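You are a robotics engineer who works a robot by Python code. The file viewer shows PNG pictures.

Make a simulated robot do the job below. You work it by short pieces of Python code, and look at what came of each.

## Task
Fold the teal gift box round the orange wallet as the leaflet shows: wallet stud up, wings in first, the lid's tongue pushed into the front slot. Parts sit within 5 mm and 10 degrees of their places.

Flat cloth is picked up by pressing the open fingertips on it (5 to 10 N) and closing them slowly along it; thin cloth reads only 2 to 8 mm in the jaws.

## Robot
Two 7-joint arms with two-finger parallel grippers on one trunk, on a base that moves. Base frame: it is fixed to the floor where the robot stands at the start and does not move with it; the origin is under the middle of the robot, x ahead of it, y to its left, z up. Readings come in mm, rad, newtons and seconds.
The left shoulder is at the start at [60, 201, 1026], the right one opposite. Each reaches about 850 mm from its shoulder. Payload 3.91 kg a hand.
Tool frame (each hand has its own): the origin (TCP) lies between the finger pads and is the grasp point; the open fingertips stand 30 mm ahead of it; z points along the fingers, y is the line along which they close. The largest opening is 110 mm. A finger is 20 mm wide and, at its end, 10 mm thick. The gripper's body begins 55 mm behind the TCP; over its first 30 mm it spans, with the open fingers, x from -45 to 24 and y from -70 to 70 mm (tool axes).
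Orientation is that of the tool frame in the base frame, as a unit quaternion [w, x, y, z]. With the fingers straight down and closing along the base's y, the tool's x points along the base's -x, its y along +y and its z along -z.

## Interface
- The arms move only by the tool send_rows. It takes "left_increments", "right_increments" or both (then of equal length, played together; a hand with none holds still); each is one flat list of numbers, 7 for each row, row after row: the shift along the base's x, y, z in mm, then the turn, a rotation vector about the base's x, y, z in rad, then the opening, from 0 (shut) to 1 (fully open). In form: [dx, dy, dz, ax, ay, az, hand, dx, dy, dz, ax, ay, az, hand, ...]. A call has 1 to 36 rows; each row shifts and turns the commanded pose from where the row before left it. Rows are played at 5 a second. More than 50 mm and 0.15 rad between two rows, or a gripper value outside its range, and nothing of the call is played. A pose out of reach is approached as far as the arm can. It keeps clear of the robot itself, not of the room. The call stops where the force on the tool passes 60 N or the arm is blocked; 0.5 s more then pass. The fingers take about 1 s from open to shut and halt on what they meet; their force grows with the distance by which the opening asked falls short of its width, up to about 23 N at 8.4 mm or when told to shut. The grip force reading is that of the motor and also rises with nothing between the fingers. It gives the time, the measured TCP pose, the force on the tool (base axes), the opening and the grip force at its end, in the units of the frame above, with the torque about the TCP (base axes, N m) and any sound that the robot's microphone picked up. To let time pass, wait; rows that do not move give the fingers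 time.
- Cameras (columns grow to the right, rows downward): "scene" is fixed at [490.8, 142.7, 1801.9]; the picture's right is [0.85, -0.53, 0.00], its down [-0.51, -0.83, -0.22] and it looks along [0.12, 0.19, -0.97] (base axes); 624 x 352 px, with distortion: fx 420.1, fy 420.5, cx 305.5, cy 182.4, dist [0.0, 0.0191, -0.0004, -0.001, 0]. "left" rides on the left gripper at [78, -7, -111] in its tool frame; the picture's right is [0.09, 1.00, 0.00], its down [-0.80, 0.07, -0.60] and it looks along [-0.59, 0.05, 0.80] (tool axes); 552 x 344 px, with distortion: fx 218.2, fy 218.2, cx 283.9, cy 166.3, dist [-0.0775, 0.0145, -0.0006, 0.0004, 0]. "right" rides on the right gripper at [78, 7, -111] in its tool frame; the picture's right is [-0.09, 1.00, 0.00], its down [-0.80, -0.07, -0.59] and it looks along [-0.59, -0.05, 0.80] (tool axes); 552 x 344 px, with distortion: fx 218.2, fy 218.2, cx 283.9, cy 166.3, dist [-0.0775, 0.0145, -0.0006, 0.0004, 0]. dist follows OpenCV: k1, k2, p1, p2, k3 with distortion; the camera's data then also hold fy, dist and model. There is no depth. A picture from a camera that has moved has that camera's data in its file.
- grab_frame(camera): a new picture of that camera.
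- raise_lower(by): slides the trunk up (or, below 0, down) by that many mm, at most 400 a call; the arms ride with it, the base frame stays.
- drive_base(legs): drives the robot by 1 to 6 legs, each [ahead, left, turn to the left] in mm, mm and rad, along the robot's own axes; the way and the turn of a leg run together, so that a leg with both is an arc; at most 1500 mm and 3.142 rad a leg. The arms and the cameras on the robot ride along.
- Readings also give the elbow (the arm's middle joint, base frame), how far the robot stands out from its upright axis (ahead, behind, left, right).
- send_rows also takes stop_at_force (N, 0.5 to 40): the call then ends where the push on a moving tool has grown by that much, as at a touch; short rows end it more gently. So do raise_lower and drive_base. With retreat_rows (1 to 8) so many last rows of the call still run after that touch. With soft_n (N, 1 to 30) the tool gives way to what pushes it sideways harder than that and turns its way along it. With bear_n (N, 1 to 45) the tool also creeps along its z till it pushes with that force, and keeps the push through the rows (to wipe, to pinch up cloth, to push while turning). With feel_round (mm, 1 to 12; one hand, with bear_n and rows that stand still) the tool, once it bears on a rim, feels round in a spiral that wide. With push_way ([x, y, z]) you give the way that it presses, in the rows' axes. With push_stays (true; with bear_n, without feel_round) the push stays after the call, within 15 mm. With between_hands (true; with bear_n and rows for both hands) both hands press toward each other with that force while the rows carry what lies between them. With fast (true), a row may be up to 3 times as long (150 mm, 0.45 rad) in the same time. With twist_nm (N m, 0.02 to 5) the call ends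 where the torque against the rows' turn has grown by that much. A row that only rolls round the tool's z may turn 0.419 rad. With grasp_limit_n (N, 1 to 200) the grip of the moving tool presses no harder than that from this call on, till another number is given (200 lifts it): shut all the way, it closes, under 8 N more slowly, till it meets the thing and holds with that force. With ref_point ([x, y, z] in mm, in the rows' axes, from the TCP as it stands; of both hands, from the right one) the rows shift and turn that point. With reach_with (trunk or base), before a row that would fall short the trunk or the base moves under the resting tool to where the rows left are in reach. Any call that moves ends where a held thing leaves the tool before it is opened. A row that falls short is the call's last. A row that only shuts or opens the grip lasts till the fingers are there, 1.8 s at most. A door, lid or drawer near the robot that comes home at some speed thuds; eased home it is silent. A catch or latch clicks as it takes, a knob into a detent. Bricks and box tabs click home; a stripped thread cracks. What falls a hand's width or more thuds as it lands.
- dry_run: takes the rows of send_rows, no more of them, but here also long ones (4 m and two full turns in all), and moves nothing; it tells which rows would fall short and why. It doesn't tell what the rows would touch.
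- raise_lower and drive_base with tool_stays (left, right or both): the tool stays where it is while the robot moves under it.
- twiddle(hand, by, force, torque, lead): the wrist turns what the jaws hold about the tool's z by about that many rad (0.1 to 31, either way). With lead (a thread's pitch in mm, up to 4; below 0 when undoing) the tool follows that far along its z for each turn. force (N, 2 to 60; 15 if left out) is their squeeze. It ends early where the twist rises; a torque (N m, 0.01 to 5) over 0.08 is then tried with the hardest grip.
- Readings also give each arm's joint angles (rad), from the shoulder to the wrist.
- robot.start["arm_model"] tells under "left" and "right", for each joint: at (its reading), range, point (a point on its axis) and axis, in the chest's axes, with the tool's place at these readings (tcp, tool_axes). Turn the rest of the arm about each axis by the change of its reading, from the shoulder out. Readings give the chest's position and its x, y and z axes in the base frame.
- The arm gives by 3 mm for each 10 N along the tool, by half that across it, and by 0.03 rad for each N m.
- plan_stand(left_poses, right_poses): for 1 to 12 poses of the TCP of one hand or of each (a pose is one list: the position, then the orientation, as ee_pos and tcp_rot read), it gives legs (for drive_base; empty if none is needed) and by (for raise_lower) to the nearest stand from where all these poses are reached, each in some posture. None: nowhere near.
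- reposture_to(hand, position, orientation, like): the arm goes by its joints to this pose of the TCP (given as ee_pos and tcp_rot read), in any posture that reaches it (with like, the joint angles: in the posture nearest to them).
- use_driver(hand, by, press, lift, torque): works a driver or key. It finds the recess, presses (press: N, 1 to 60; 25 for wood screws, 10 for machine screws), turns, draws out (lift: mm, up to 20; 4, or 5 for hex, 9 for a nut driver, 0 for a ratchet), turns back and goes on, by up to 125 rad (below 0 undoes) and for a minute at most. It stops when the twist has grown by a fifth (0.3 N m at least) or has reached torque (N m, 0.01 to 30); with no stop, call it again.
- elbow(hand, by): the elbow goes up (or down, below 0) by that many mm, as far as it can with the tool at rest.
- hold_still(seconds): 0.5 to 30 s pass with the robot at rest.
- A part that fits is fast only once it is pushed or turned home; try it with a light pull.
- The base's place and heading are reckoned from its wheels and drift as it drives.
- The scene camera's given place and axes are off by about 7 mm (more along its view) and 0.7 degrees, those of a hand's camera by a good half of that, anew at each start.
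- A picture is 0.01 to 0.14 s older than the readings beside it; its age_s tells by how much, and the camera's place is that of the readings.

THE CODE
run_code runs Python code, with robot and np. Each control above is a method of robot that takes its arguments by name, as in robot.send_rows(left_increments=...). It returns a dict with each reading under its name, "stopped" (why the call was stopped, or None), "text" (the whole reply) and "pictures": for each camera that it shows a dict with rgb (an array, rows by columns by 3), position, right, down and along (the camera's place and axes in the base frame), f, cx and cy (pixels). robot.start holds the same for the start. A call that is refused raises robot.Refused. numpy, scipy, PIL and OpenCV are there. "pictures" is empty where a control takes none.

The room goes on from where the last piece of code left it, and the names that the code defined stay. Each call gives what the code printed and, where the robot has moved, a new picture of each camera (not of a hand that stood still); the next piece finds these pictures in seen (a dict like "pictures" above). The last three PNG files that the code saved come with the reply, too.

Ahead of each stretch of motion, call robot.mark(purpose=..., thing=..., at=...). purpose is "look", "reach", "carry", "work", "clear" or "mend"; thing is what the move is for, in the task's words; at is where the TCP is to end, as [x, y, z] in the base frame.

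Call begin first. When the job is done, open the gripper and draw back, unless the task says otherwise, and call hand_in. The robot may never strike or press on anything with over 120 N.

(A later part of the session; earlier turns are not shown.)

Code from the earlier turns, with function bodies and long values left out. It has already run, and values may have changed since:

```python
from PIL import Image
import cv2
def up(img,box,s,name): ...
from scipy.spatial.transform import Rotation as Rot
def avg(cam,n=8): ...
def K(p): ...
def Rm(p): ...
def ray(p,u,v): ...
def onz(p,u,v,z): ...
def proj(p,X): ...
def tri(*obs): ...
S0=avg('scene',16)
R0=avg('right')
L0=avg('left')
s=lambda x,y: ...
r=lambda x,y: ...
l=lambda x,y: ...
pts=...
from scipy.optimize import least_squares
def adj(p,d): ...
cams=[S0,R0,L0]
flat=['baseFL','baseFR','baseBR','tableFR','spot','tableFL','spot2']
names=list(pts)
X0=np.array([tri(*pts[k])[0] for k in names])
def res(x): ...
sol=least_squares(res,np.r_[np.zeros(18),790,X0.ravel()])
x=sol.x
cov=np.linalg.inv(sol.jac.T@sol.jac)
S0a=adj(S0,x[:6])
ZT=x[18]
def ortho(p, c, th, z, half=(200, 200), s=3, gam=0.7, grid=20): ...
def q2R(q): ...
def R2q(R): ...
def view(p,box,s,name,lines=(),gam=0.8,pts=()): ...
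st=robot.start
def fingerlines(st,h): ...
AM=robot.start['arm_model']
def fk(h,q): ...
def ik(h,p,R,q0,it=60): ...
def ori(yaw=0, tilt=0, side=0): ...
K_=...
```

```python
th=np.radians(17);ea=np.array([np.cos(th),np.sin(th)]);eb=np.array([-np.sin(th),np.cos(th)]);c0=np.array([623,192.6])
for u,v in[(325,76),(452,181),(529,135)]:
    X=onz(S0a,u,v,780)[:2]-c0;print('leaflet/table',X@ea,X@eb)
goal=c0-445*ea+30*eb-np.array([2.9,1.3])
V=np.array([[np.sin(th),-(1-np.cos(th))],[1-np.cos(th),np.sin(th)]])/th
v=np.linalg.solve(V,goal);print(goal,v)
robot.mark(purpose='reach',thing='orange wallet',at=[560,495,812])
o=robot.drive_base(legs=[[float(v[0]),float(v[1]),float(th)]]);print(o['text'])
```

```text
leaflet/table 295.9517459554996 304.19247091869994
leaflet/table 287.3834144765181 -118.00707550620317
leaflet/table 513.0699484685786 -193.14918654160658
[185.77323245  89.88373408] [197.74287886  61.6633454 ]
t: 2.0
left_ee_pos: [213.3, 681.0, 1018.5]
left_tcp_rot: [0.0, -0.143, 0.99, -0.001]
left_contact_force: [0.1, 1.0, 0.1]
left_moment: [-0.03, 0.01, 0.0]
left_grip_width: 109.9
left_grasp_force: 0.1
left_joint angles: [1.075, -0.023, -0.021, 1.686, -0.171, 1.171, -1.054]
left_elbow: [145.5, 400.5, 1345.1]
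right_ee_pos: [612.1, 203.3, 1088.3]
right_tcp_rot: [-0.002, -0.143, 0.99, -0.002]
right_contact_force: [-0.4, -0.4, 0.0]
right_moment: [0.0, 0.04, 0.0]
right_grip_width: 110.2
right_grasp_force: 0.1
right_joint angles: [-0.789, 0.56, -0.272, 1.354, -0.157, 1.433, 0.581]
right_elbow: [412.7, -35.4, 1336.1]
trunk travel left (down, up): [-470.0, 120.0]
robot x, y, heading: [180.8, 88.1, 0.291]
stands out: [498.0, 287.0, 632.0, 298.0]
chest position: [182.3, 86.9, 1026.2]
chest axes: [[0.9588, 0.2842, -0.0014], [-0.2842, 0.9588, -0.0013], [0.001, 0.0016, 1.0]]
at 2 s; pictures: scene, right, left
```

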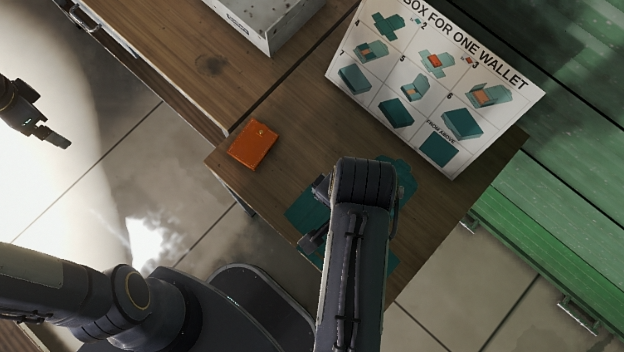

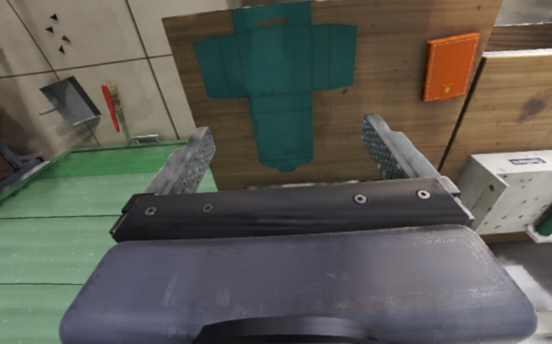

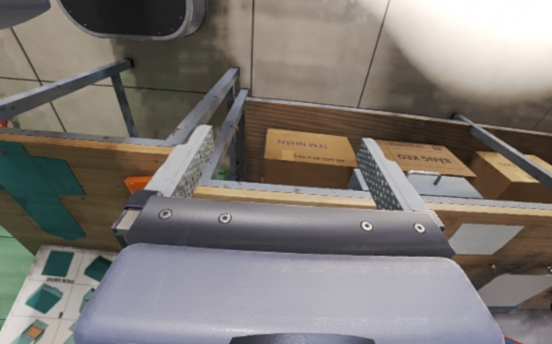

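```python
st=o
R1=avg('right');L1=avg('left')
RW=Rot.from_euler('z',17,degrees=True).as_matrix();OW=np.array([623,192.6,780.])
toW=lambda X:(np.array(X,float)-OW)@RW
toB=lambda X:np.array(X,float)@RW.T+OW
print('bench',toW(tri((S0a,228,131),(R1,483,57))[0]), toW(tri((S0a,228,131),(L1,195,196))[0]))
print('stud',toW(tri((S0a,260.5,131.5),(R1,447.5,89))[0]))
for xy in[(135,262),(270,350),(394,179),(262,88)]:
    print(toW(onz(S0a,*s(*xy)[1:],798)).round(1))
view(R1,(150,0,500,190),4,'r.png');view(L1,(0,110,280,344),4,'l.png')
def tipW(st,h):
    R=RW.T@q2R(st[h+'_tcp_rot']);return toW(st[h+'_ee_pos'])+30*R[:,2],R
for h in('left','right'):print(h,tipW(st,h))
```

```text
bench [ 17.57345338 401.67911152 -27.91010765] [ 24.37744029 400.40715726  -5.44114909]
stud [ 67.72726786 328.4363218   -1.36772578]
[-28.5 348.2  18. ]
[-17.5 267.2  18. ]
[ 88.2 280.9  18. ]
[ 80.3 363.6  18. ]
left (array([-249.01287468,  586.78464979,  208.50005997]), array([[-9.99951923e-01,  9.80098729e-03, -3.05224941e-04],
       [ 9.80157171e-03,  9.99950011e-01, -1.97601492e-03],
       [ 2.85842786e-04, -1.97891160e-03, -9.99998001e-01]]))
right (array([ -7.43221803,  13.31906577, 278.30047973]), array([[-0.99994163,  0.00979356, -0.00456245],
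       [ 0.00980886,  0.99994631, -0.00334156],
       [ 0.00452948, -0.00338611, -0.99998401]]))
at 2 s; pictures: r.png, l.png
```

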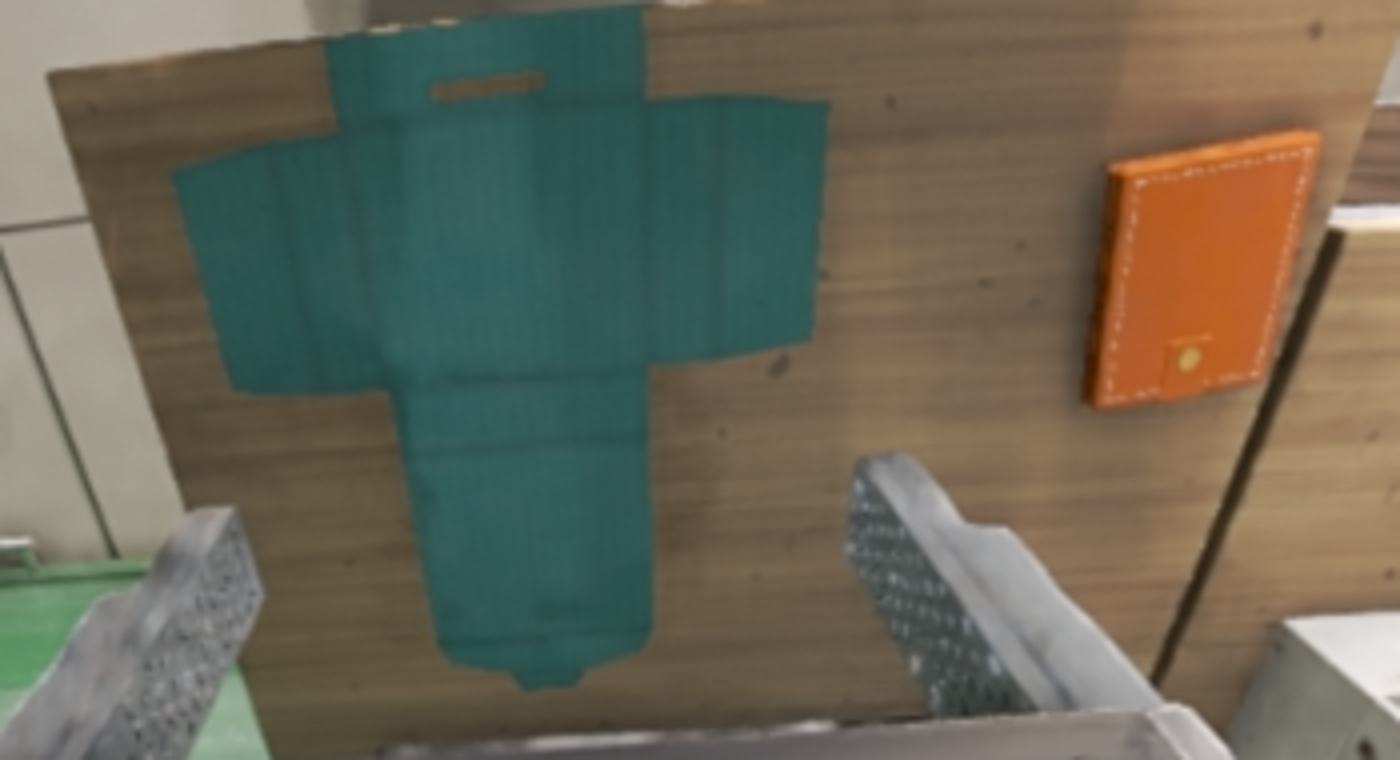

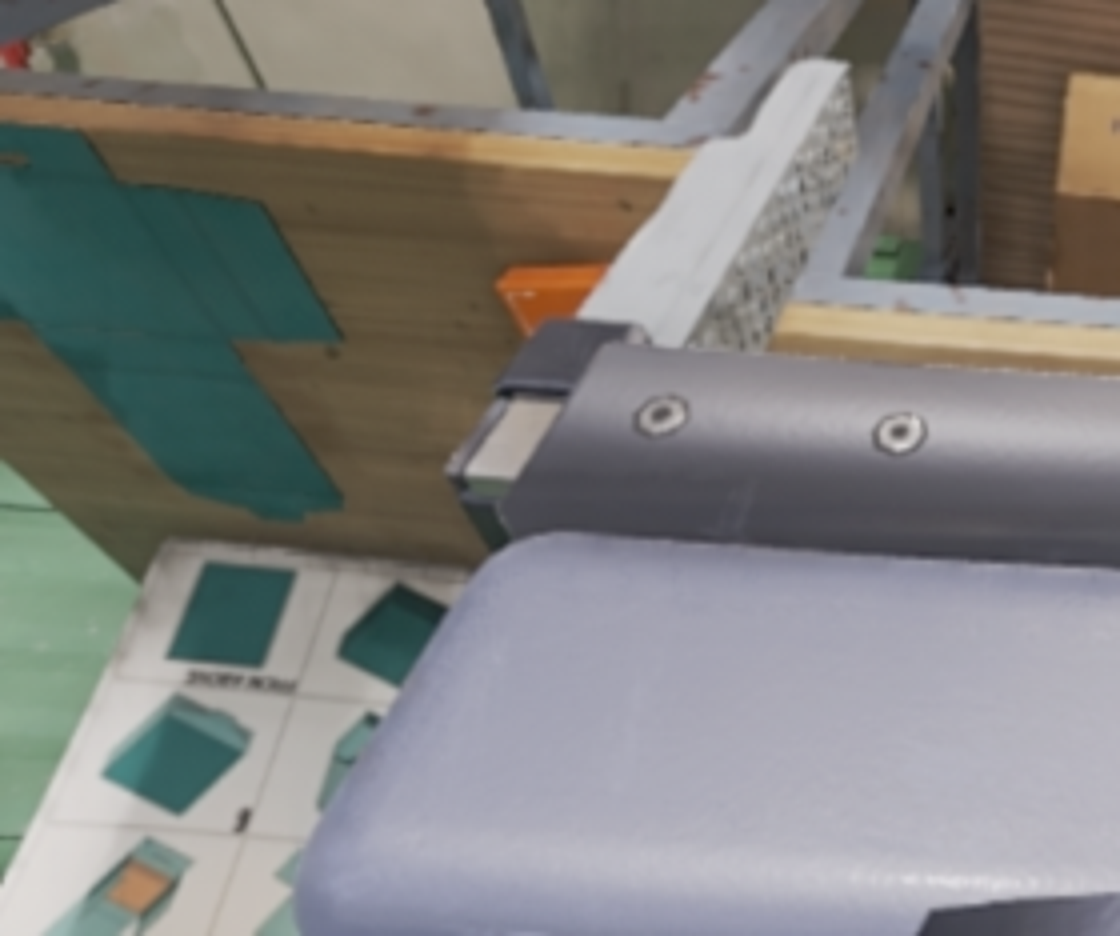

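```python
from scipy.spatial.transform import Slerp
np.set_printoptions(precision=2,suppress=True,linewidth=170)
CMD={h:[*tipW(st,h),1.0] for h in('left','right')}
def sample(h,wps,step,astep):
    # wps: (tip in W, R in W, opening) -> cumulative row cost and interpolator
    W=[tuple(CMD[h])]+[(np.array(p,float),R,g) for p,R,g in wps];c=[0]
    for (p0,Ra,g0),(p1,Rb,g1) in zip(W[:-1],W[1:]):
        d=max(np.linalg.norm(p1-p0),np.linalg.norm((p1-30*Rb[:,2])-(p0-30*Ra[:,2])));a=Rot.from_matrix(Rb@Ra.T).magnitude()
        c.append(c[-1]+max(d/step,a/astep,abs(g1-g0)/0.25,1e-4))
    sl=Slerp(c,Rot.from_matrix([w[1] for w in W]));Pp=np.array([w[0] for w in W]);G=[w[2] for w in W]
    def f(u):
        t=min(u*c[-1],c[-1]);return np.array([np.interp(t,c,Pp[:,i]) for i in range(3)]),sl(t).as_matrix(),float(np.interp(t,c,G))
    return c[-1],f
def torows(h,poses):
    rows=[];p0,Ra,_=CMD[h]
    for p,R,g in poses:
        rows+=[*(RW@((p-30*R[:,2])-(p0-30*Ra[:,2]))),*(RW@Rot.from_matrix(R@Ra.T).as_rotvec()),g];p0,Ra=p,R
    return [float(t) for t in rows]
def ease(u,e=0.2):
    v=1/(1-e)
    return v*u*u/(2*e) if u<e else (1-v*(1-u)**2/(2*e) if u>1-e else v*(u-e/2))
def rep(o=None):
    o=o or st
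    print('t',o['t'],'stopped:',o['stopped'],'| trunk',o['chest position'][2])
    for h in('left','right'):
        p,R=tipW(o,h);print(' ',h,'tip',p,'d',p-CMD[h][0],'dR',np.degrees(Rot.from_matrix(R@CMD[h][1].T).as_rotvec()),'F',np.array(o[h+'_contact_force'])@RW,'M',np.array(o[h+'_moment'])@RW,'w',o[h+'_grip_width'],o[h+'_grasp_force'])
    known=('t:','left_','right_','trunk travel','robot x','stands out','chest')
    for ln in o['text'].split('\n'):
        if not ln.startswith(known) or 'mean' in ln:print('  >',ln)
LOG=[]
def play(poses,dry=False,**kw):
    global st
    args={h+'_increments':torows(h,poses[h]) for h in poses}
    if dry: print(robot.dry_run(**args)['text']);return
    o=robot.send_rows(**args,**kw);st=o;LOG.append(o)
    for h in poses:
        CMD[h]=list(poses[h][-1])
        if o['stopped'] or 'bear_n' in kw: CMD[h][0],CMD[h][1]=tipW(o,h)
    rep(o);return o
def go(left=None,right=None,step=36,astep=0.11,dry=False,hold=0,smooth=True,**kw):
    S={h:sample(h,w,step,astep) for h,w in(('left',left),('right',right)) if w}
    n=max(1,int(np.ceil(max(c for c,f in S.values())-1e-6)))
    poses={h:[S[h][1](ease(i/n) if smooth else i/n) for i in range(1,n+1)] for h in S}
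    for h in poses: poses[h]+= [poses[h][-1]]*hold
    return play(poses,dry,**kw)
VIEWS={'R1':(R1,'right',st),'L1':(L1,'left',st)}
mv=dict(left=[((-20,355,150),ori(5),1),((28,316,75),ori(7.5),1)],right=[((0,-150,170),ori(70),0.7),((0,-185,70),ori(90),0.55)])
go(**mv,dry=True)
```

```text
every row is in reach
at 2 s; pictures: scene
```

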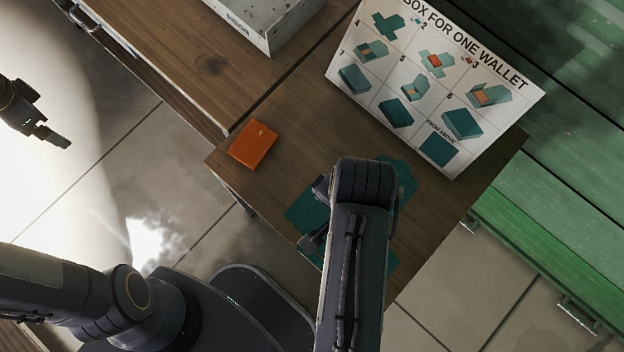

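```python
def mark(purpose,thing,wp):
    robot.mark(purpose=purpose,thing=thing,at=[float(round(t,1)) for t in toB(np.array(wp[0],float)-30*wp[1][:,2])])
def snap(name,h,n=6):
    p=avg(h,n);VIEWS[name]=(p,h,st);return p
mark('reach','orange wallet',mv['left'][-1])
go(**mv)
R2=snap('R2','right');L2=snap('L2','left')
view(R2,(0,0,552,230),3,'r.png');view(L2,(0,0,552,230),3,'l.png');
```

```text
t 6.1 stopped: None | trunk 1026.9
  left tip [ 26.35 316.07  75.5 ] d [-1.65  0.07  0.5 ] dR [ 0.11 -0.01 -0.01] F [-0.27 -0.54 -0.3 ] M [0.02 0.02 0.01] w 109.9 0.0
  right tip [  -1.29 -185.4    73.1 ] d [-1.29 -0.4   3.1 ] dR [ 0.12  0.23 -0.01] F [-0.15 -0.16  0.4 ] M [-0.02 -0.04 -0.03] w 61.1 0.1
  > left joints allow a turn about the tool's z of: [3.665, -3.84]
  > right joints allow a turn about the tool's z of: [5.411, -2.094]
at 6 s; pictures: scene, right, left, r.png, l.png
```

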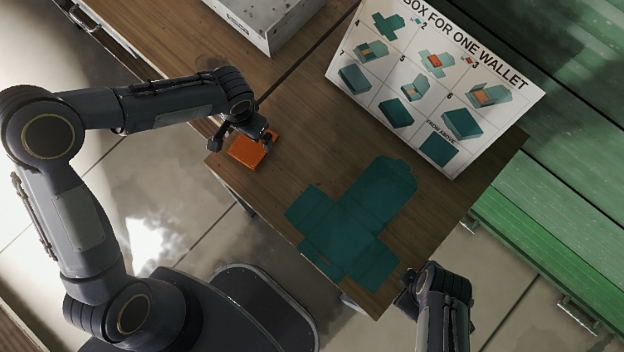

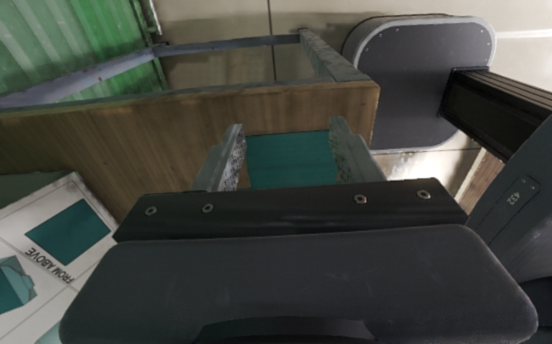

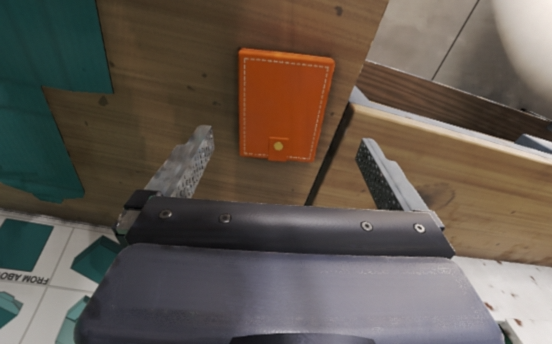

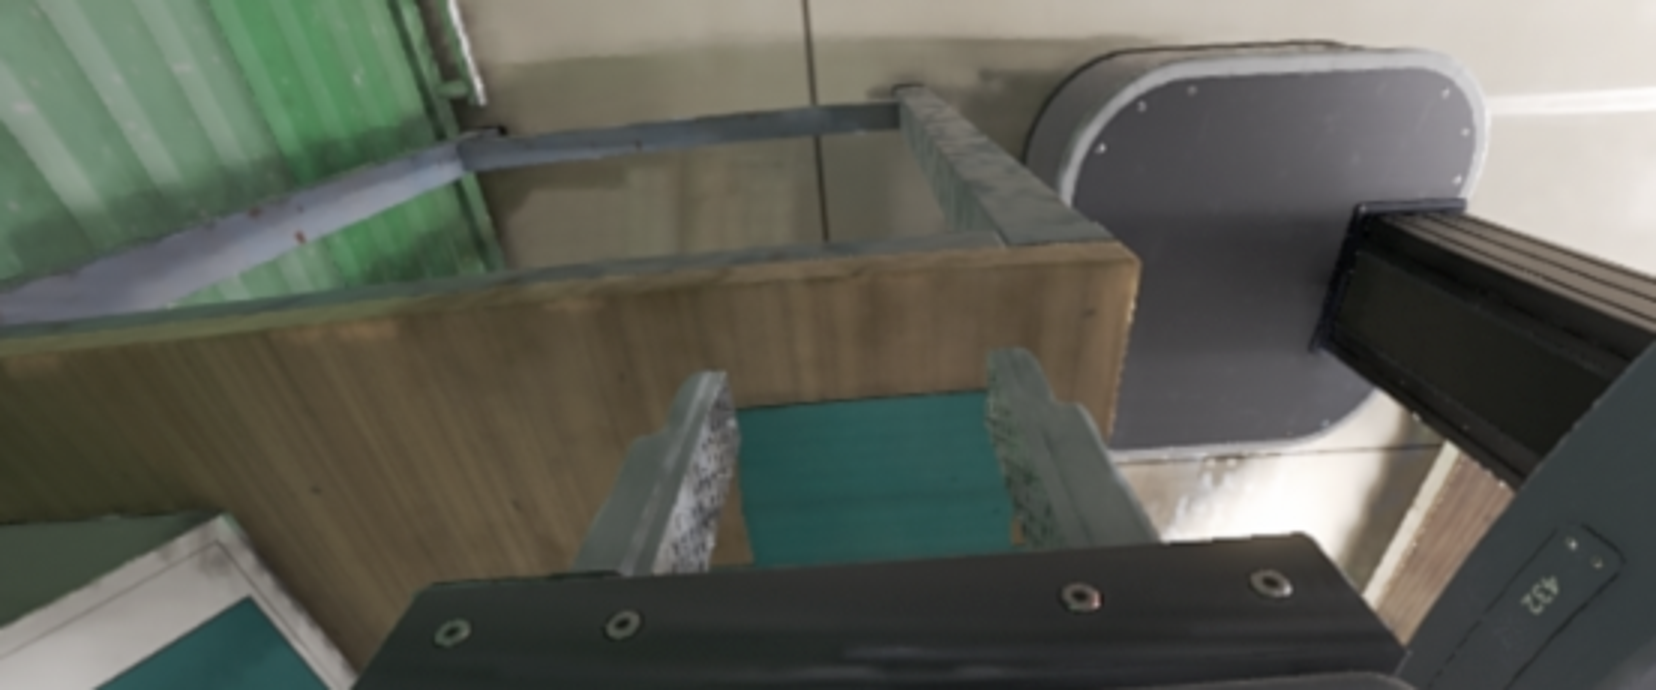

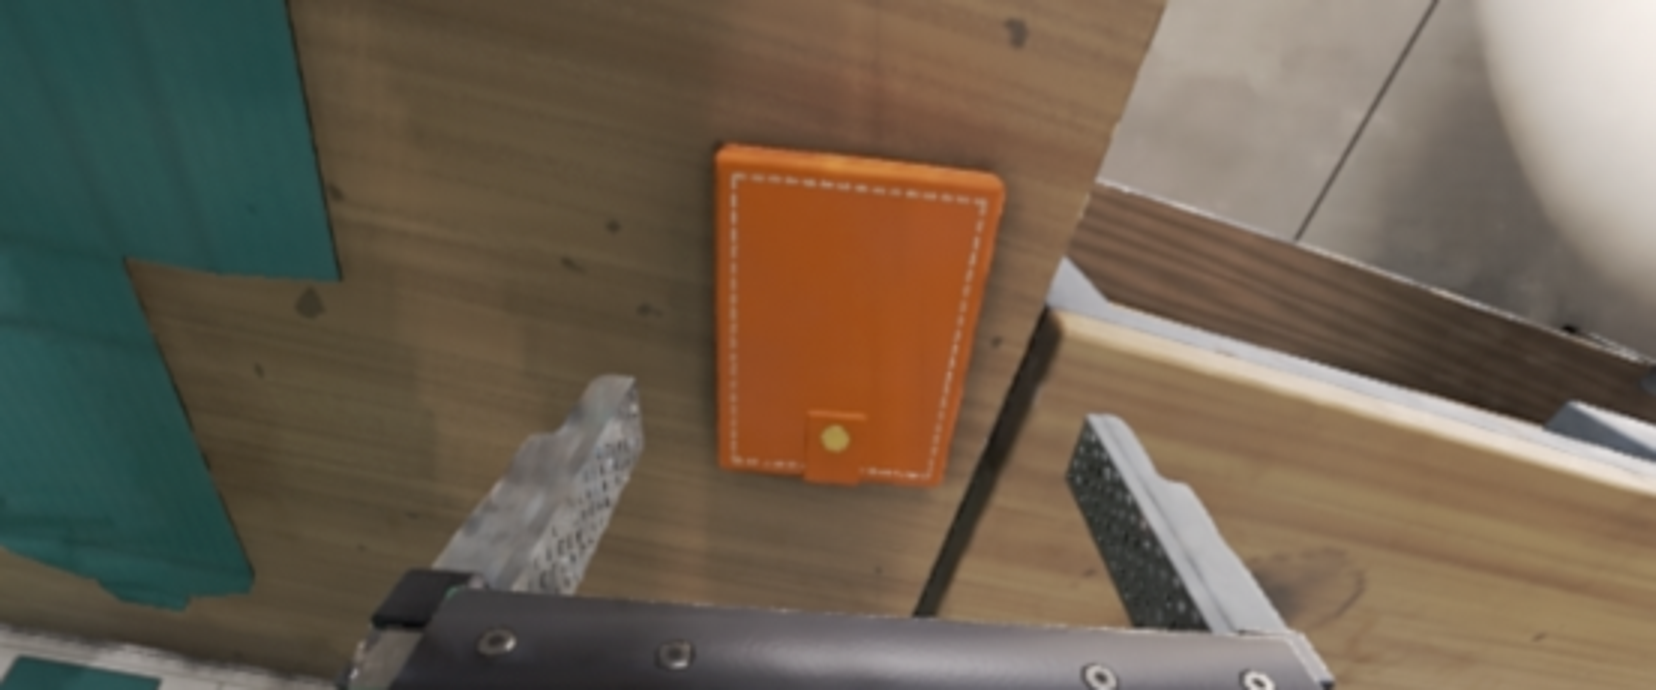

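```python
VIEWS['R0']=(R0,'right',robot.start);VIEWS['L0']=(L0,'left',robot.start);VIEWS['S0']=(S0,'scene',None)
def px(o,sc,d):return{k:(o[0]+x/sc-0.5,o[1]+y/sc-0.5) for k,(x,y) in d.items()}
OBS={'S0':px((200,100),5,dict(spot=(591,421),spot2=(96,326),sp3=(381,301),sp4=(404,347),sp5=(362,352),sp6=(381,532),sp7=(675,409),sp8=(508,459),sp9=(876,1057),sp10=(1073,594),sp11=(1084,768),sp12=(1207,484),
 Lwf=(419,572),Lwb=(555,420),bFL=(526,688),fL=(483,738),fR=(688,923),bFR=(732,871),Rwf=(868,971),Rwb=(1003,806),bBR=(888,688),bBL=(683,511),stud=(305,160))),
'R1':px((150,0),4,dict(spot=(780,365),spot2=(1315,30),sp3=(1037,301),sp4=(987,281),sp5=(1020,246),sp6=(891,102),sp7=(722,432),sp8=(826,275),sp9=(93,107),Rwf=(172,175),Rwb=(232,389),bBR=(390,389),bFR=(337,131),fR=(326,40),fL=(645,5),bFL=(647,100),Lwf=(831,101),Lwb=(812,340),bBL=(650,366),stud=(1189,358))),
'L2':px((0,0),3,dict(spot=(310,302),spot2=(1016,33),sp3=(646,310),sp4=(570,264),sp5=(613,226),sp7=(259,370),sp8=(336,192),Lwb=(341,281),bBL=(125,258),stud=(834,438))),
'R2':px((0,0),3,dict(sp9=(1088,313),sp10=(519,503),sp11=(624,375),sp12=(316,489))),
'L1':px((0,110),4,dict(spot=(332,353),spot2=(627,205),sp6=(312,207),Lwf=(262,202),Lwb=(343,340),bBL=(232,341),bFL=(117,181),fL=(82,129))),
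'R0':px((270,40),5,dict(spot=(846,517),sp6=(951,266),sp5=(1102,346),sp4=(1067,388),sp3=(1124,390),Lwf=(889,285),Lwb=(881,487),bFL=(697,332),fL=(695,259),fR=(375,369),bFR=(387,436),Rwf=(226,507),Rwb=(284,671),bBR=(441,633),stud=(1320,404))),
'L0':px((30,100),4,dict(fR=(252,447),bFR=(275,480),Rwf=(203,497),Rwb=(293,582),spot2=(872,385)))}
FING={'R0':px((110,90),4,{(1,1):(1016,95),(-1,1):(1003,190),(1,-1):(398,148),(-1,-1):(424,235)}),
'L0':px((110,100),4,{(1,-1):(409,102),(-1,-1):(419,198),(1,1):(1008,153),(-1,1):(980,238)}),
'R2':px((0,0),3,{(1,-1):(725,371),(-1,-1):(741,438),(1,1):(990,351),(-1,1):(986,420)})}
CAL={'scene':np.zeros(6),'left':np.zeros(6),'right':np.zeros(6),'odo':np.zeros(3)}
def calv(p,h,s_,C=None,pre=False):
    C=C or CAL
    if h=='scene':return adj(p,C[h])
    R=q2R(s_[h+'_tcp_rot']);q=adj(p,np.r_[R@C[h][:3],R@C[h][3:]])
    if pre:
        o=C['odo'];q=adj(q,np.r_[np.r_[o[:2],0]+np.cross([0,0,o[2]],q['position']),0,0,o[2]])
    return q
def cam(n,C=None):return calv(*VIEWS[n],C=C,pre=n in('R0','L0'))
def bundle(zfix=None):
    global CAL,PT,ZT
    nm=sorted({k for v in OBS.values() for k in v});vs=list(OBS)
    X0=np.array([onz(cam(n),*OBS[n][k],780) for k in nm for n in [next(n for n in vs if k in OBS[n])]])
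    def un(x):return{'scene':x[:6],'left':x[6:12],'right':x[12:18],'odo':x[18:21]},x[21],x[22:22+6*len(vs)].reshape(-1,6),dict(zip(nm,x[22+6*len(vs):].reshape(-1,3)))
    def res(x,pr=False):
        C,z,E,X=un(x);out=[]
        for n,e_ in zip(vs,E):
            ks=list(OBS[n]);e=proj(adj(cam(n,C),e_),[X[k] for k in ks])-[OBS[n][k] for k in ks];out+=list(e.ravel()/0.4)+list(e_[:3]/0.4)+list(e_[3:]/0.0012)
            if pr:print(n,'rms',np.sqrt((e**2).mean()).round(2),'worst',ks[np.abs(e).max(1).argmax()],np.abs(e).max().round(2))
        for n in FING:
            p,h,s_=VIEWS[n];R=q2R(s_[h+'_tcp_rot']);w=s_[h+'_grip_width']/2
            e=proj(calv(p,h,s_,C),[s_[h+'_ee_pos']+R@[10*i,w*j,30] for i,j in FING[n]])-list(FING[n].values());out+=list(e.ravel()/0.8)
            if pr:print('fing',n,e.ravel())
        for k in nm:
            if k.startswith('sp'):out.append((X[k][2]-z)/0.2)
            elif k[0] in'bf':out.append((X[k][2]-z-1)/0.5)
        out+=list(C['scene'][:3]/[6,6,10])+list(C['scene'][3:]/0.009)+list(C['odo']/[4,4,0.008])
        for h in('left','right'):out+=list(C[h][:3]/3.5)+list(C[h][3:]/0.006)
        if zfix:out.append((z-zfix)/0.4)
        return np.array(out)
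    sol=least_squares(res,np.r_[np.zeros(21),780,np.zeros(6*len(vs)),X0.ravel()],x_scale='jac');res(sol.x,True)
    CAL,ZT,E,PT=un(sol.x);sd=np.sqrt(np.diag(np.linalg.inv(sol.jac.T@sol.jac)))
    print('cost',sol.cost,'ZT',ZT,sd[21])
    for k,v in CAL.items():print(k,v[:3],np.degrees(v[3:]))
    for k in nm:
        if not k.startswith('sp'):print(k,toW(PT[k]))
bundle()
```

```text
S0 rms 0.26 worst bFR 0.67
R1 rms 0.25 worst bFL 0.55
L2 rms 0.16 worst sp4 0.33
R2 rms 0.17 worst sp9 0.28
L1 rms 0.31 worst bBL 0.56
R0 rms 0.16 worst Rwb 0.37
L0 rms 0.54 worst bFR 1.08
fing R0 [-0.19 -0.31 -0.17  0.98 -0.52 -0.9   0.33  0.73]
fing L0 [-0.26  0.15 -0.15 -0.19 -0.1  -0.49 -0.51  0.26]
fing R2 [ 0.71 -0.55  0.63  1.09 -0.84 -1.11 -0.28  0.82]
cost 52.13674209885694 ZT 778.7219712750389 0.7138767439961593
scene [  4.53   1.4  -15.81] [ 0.31 -0.22 -0.24]
left [ 4.63 -3.8   0.62] [-0.08 -0.09 -0.13]
right [-3.46 -1.49 -0.73] [ 0.03 -0.2   0.06]
odo [-4.13 -1.35 -0.  ] []
Lwb [ 49.32 136.05  -0.04]
Lwf [-50.84 136.78  -0.19]
Rwb [  45.43 -146.71    1.38]
Rwf [ -51.59 -146.08   -1.72]
bBL [55.96 58.94 -0.38]
bBR [ 54.32 -69.66  -0.32]
bFL [-58.12  59.93  -0.21]
bFR [-59.73 -70.59   0.13]
fL [-90.45  60.82  -0.25]
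fR [-91.47 -68.04  -0.43]
stud [ 65.16 313.87  17.22]
at 6 s; pictures: none, as the robot has not moved
```

```python
TH=np.radians(17)
def orthoW(p,c,z,half,s,name=None,gam=0.7,grid=10):
    W=ortho(p,toB([c[0],c[1],0])[:2],TH,OW[2]+z,half,s,gam,grid)
    if name:Image.fromarray(W).save(name)
    return W
a=orthoW(cam('L2'),(30,310),15,(75,60),6);b=orthoW(cam('R1'),(30,310),15,(75,60),6)
Image.fromarray(np.hstack([a,b])).save('w.png')
orthoW(cam('R1'),(80,0),-0.3,(190,170),4,'r.png')
orthoW(cam('S0'),(80,0),-0.3,(190,170),4,'s.png');
```

```text
at 6 s; pictures: w.png, r.png, s.png
```

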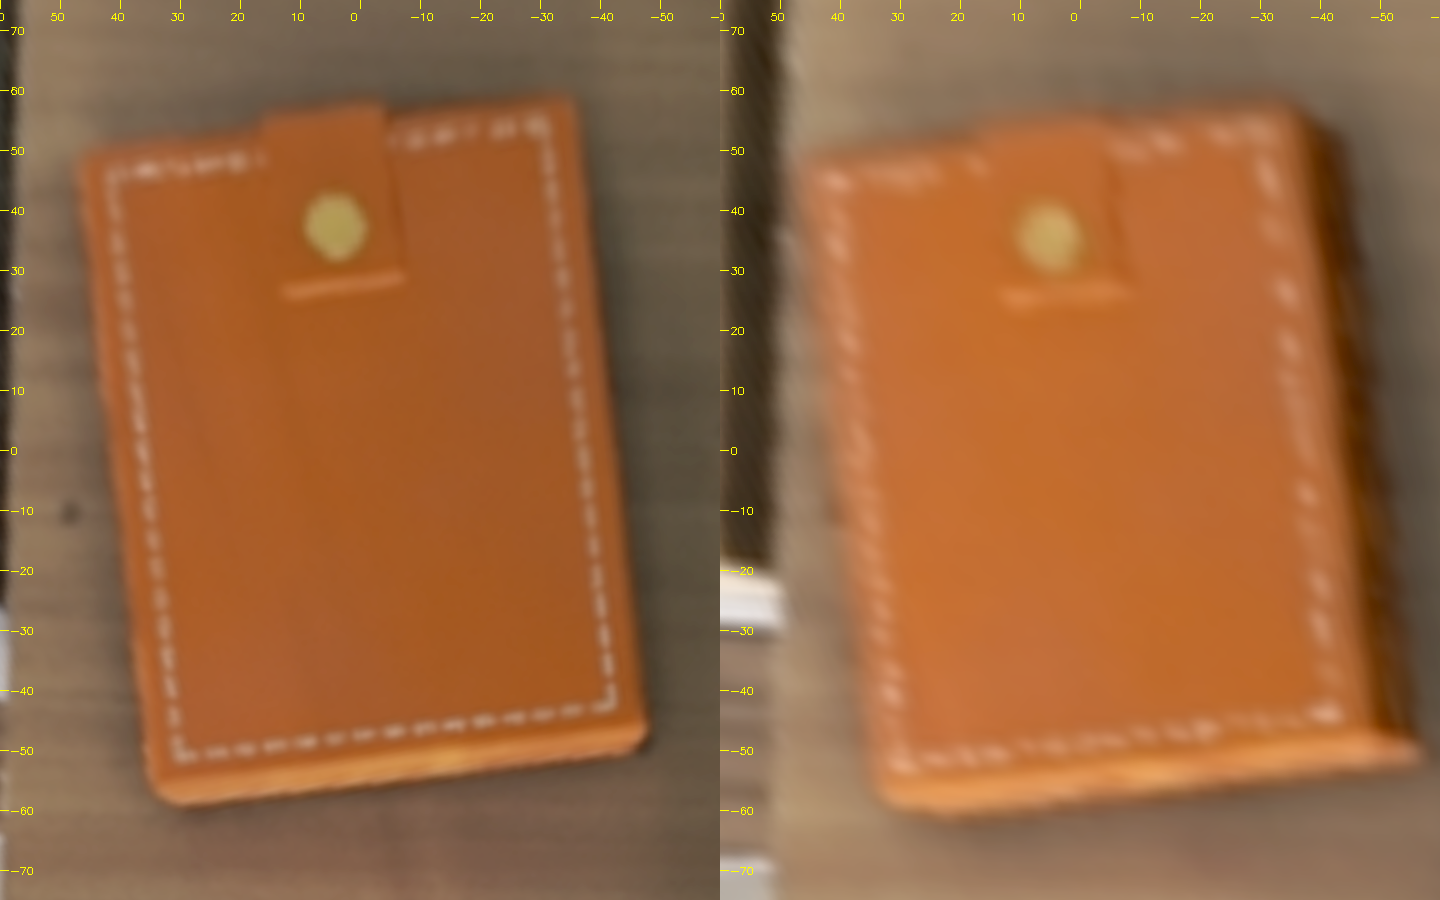

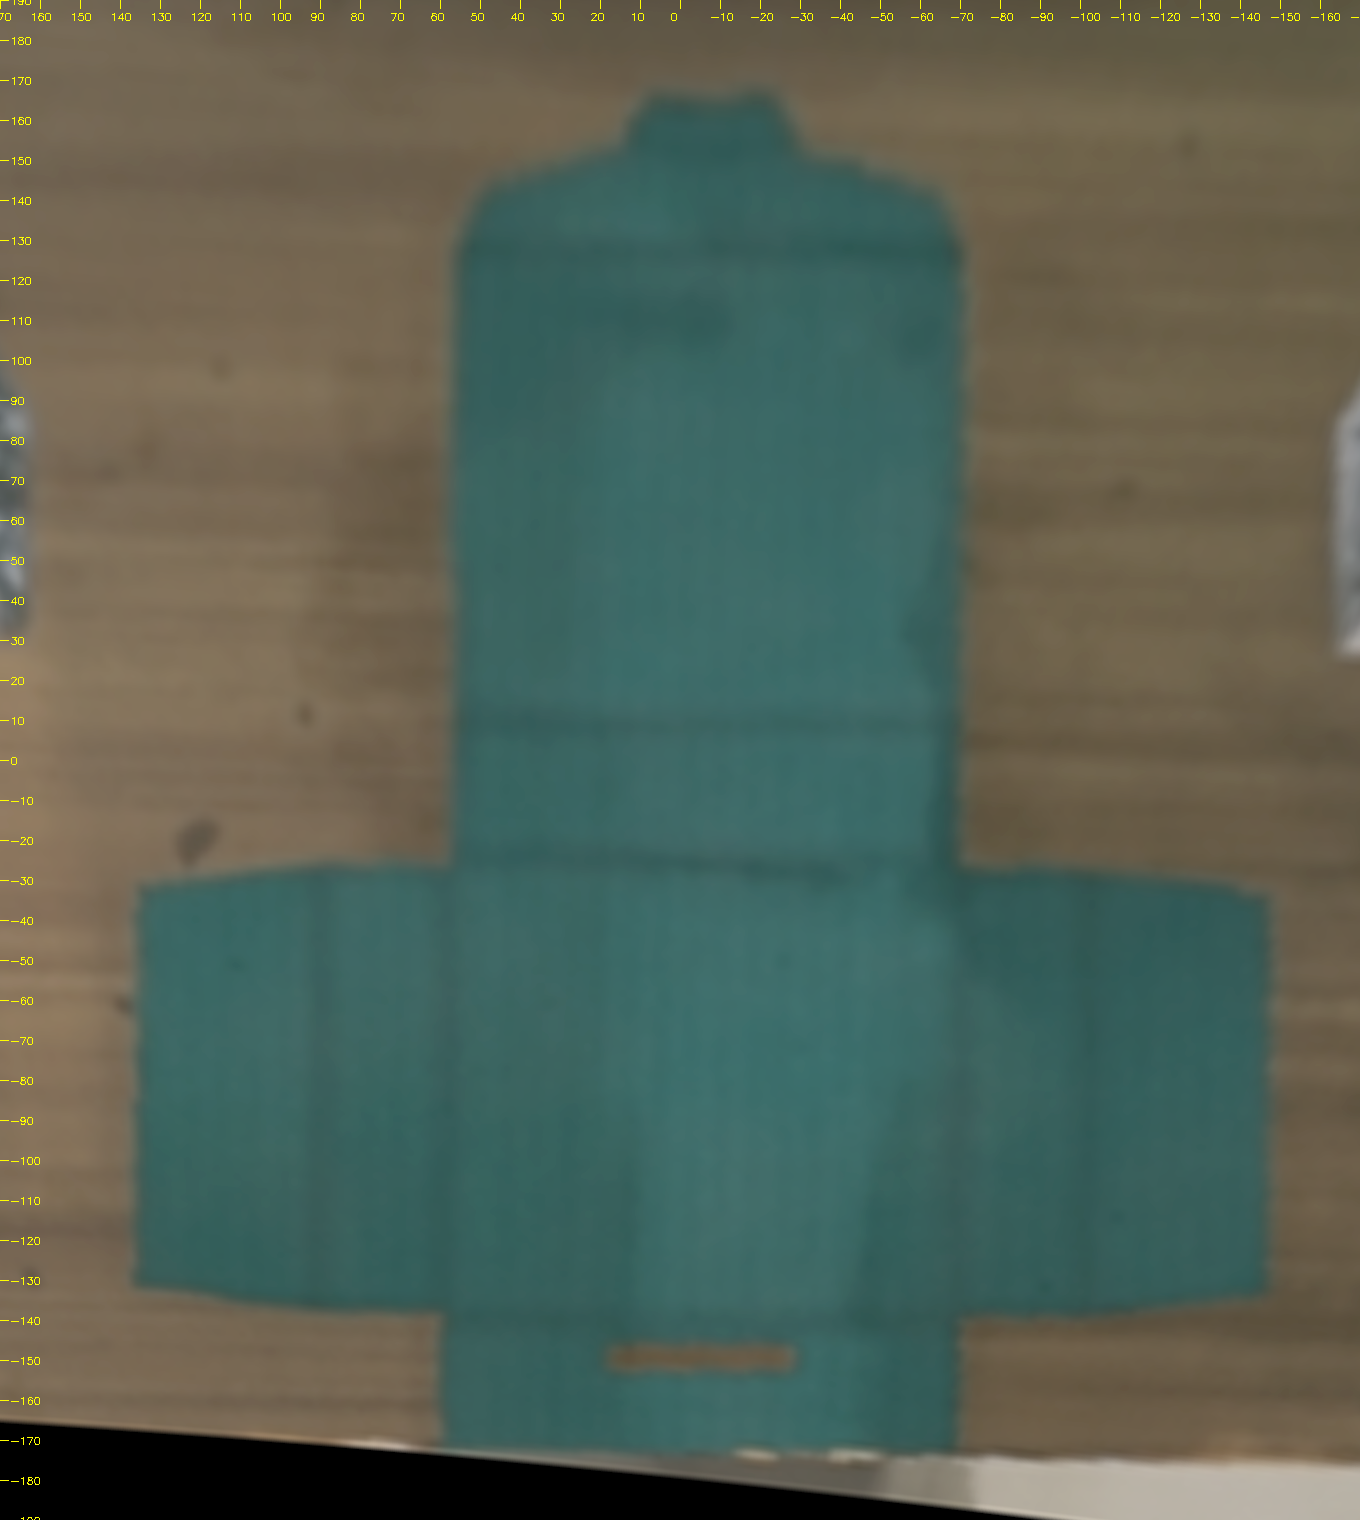

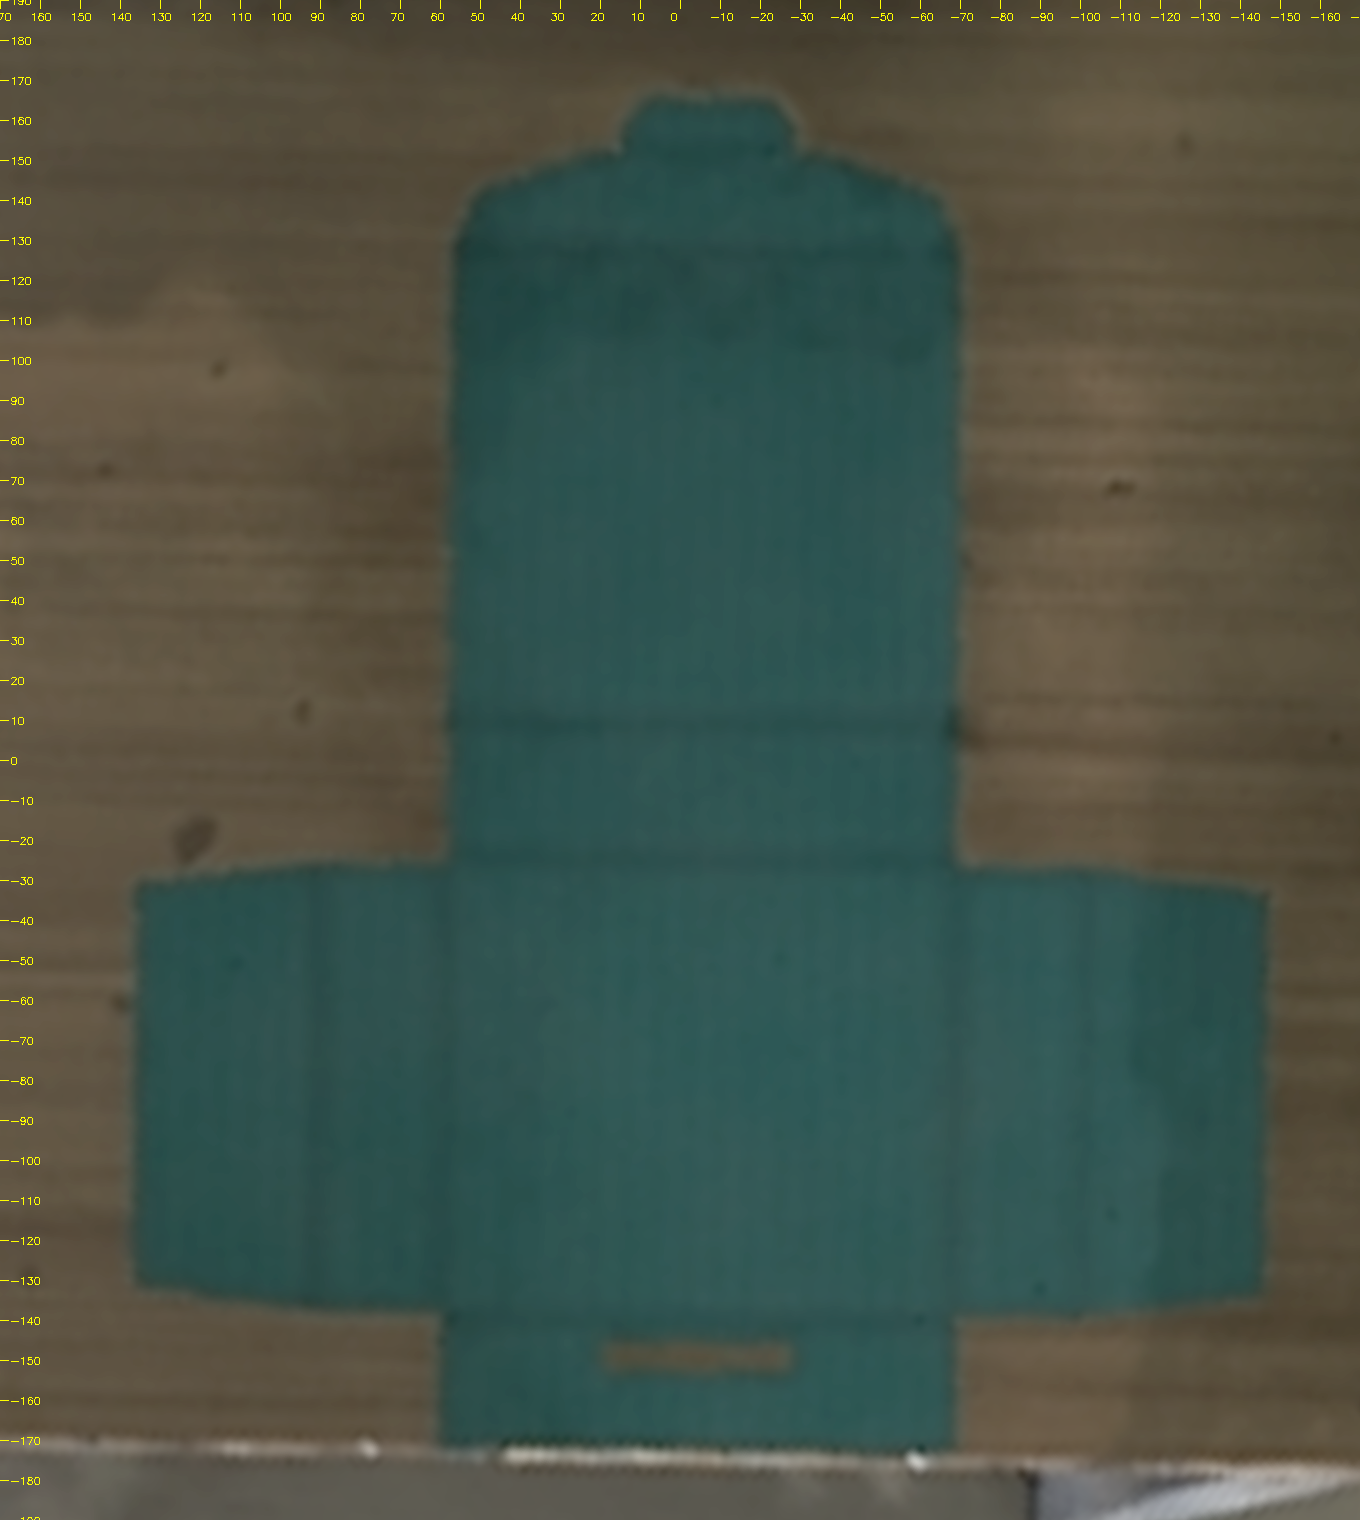

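```python
a=view(S0,(460,75,520,115),20,None);b=view(S0,(345,30,405,70),20,None)
Image.fromarray(a).save('a.png');Image.fromarray(b).save('b.png')
view(R0,(470,195,545,290),10,'c.png');
```

```text
at 6 s; pictures: a.png, b.png, c.png
```

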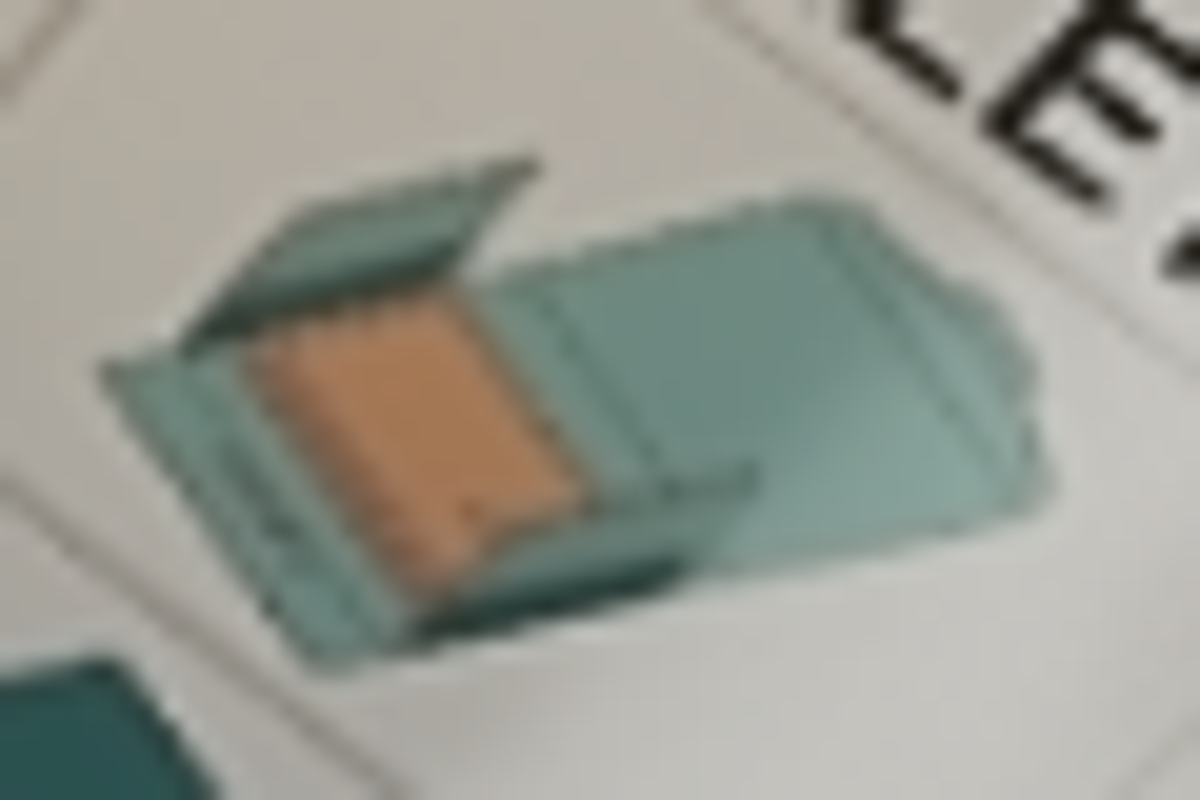

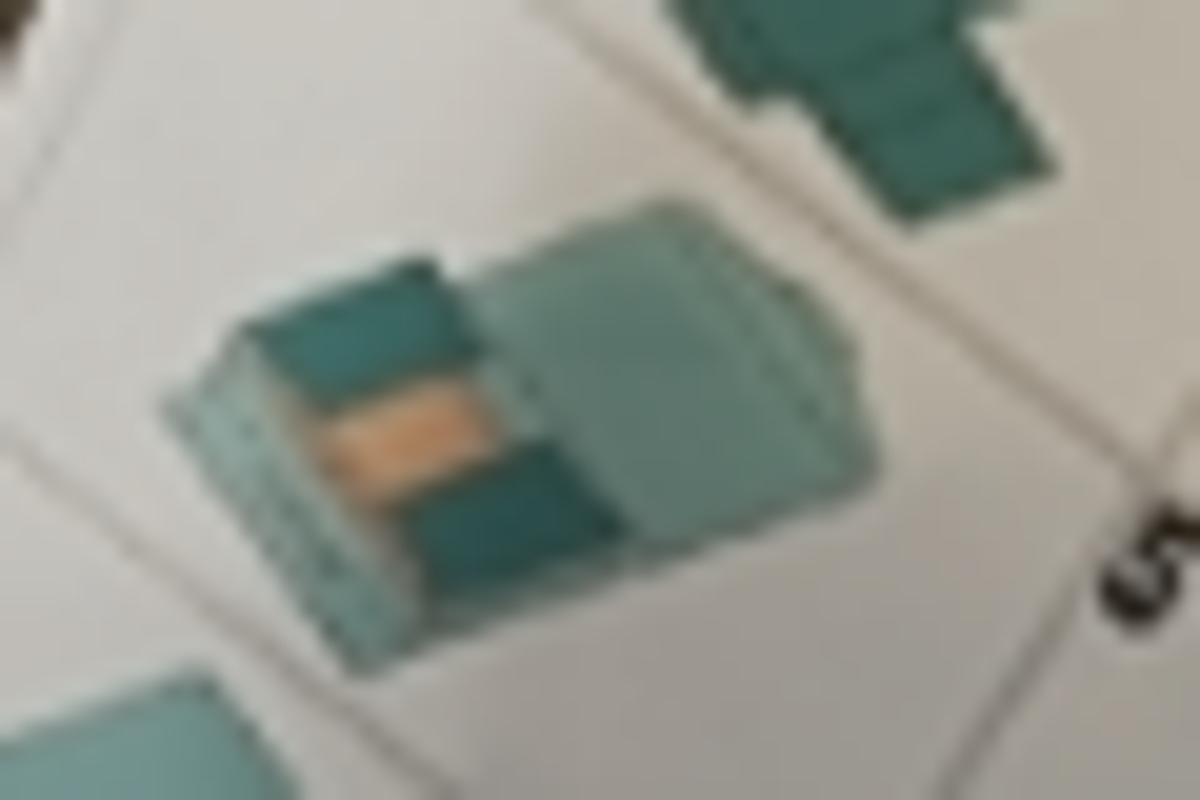

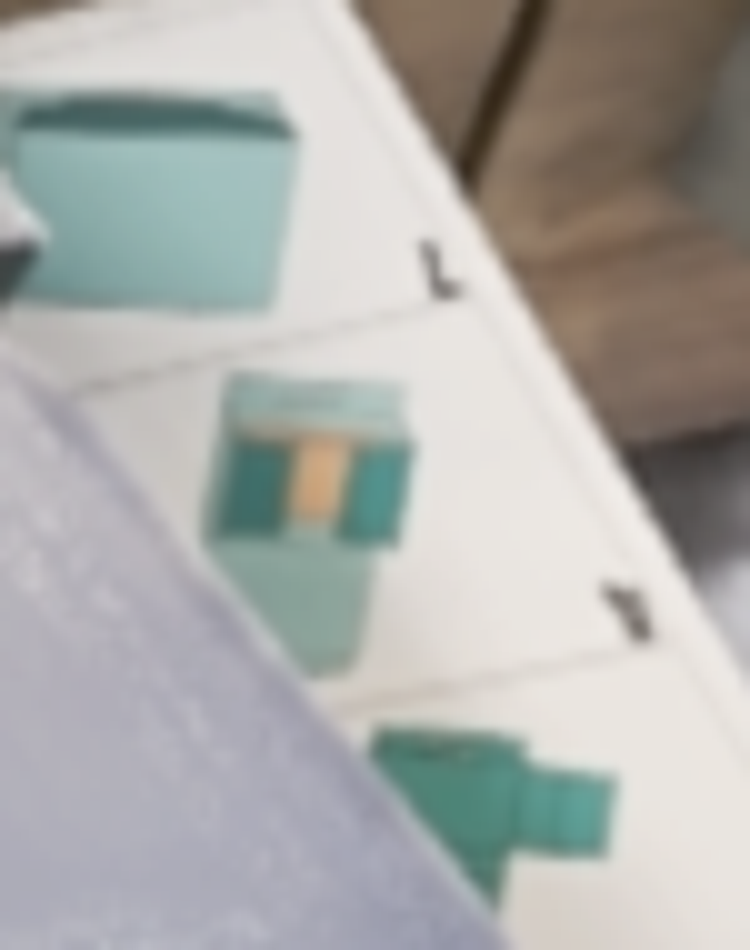

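```python
wal=toB([31.0,309.8,0])
cb={h:(toB(CMD[h][0]),RW@CMD[h][1]) for h in CMD}
OW=toB([-2,-5.4,-1.3]);TH=np.radians(16.5);RW=Rot.from_euler('z',TH).as_matrix()
for h in CMD:CMD[h][0],CMD[h][1]=toW(cb[h][0]),RW.T@cb[h][1]
wal=toW(wal);wy=7.1;print(wal)
u=np.array([np.cos(np.radians(wy)),np.sin(np.radians(wy)),0])
gp=np.r_[wal[:2],6.0]-18*u;Rg=ori(wy,20)
mv=dict(left=[(gp+[0,0,28]-4*u,Rg,1),(gp,Rg,1)])
mark('reach','orange wallet',mv['left'][-1])
go(**mv,step=20,astep=0.08)
L3=snap('L3','left')
orthoW(cam('L3'),wal,16,(75,75),6,'w.png');
```

```text
[ 30.25 315.48   1.3 ]
t 7.8 stopped: None | trunk 1027.2
  left tip [ 10.57 311.12   4.65] d [-1.82 -2.13 -1.35] dR [-0.06  0.34  0.18] F [-0.7  0.1 -0.2] M [ 0.01 -0.02 -0.03] w 109.9 0.0
  right tip [   2.48 -180.36   74.7 ] d [-1.09 -0.78  3.4 ] dR [ 0.11  0.23 -0.01] F [-0.05  0.54 -0.4 ] M [ 0.02 -0.01  0.  ] w 61.1 0.0
  > left joints allow a turn about the tool's z of: [4.189, -4.363]
at 8 s; pictures: scene, left, w.png
```

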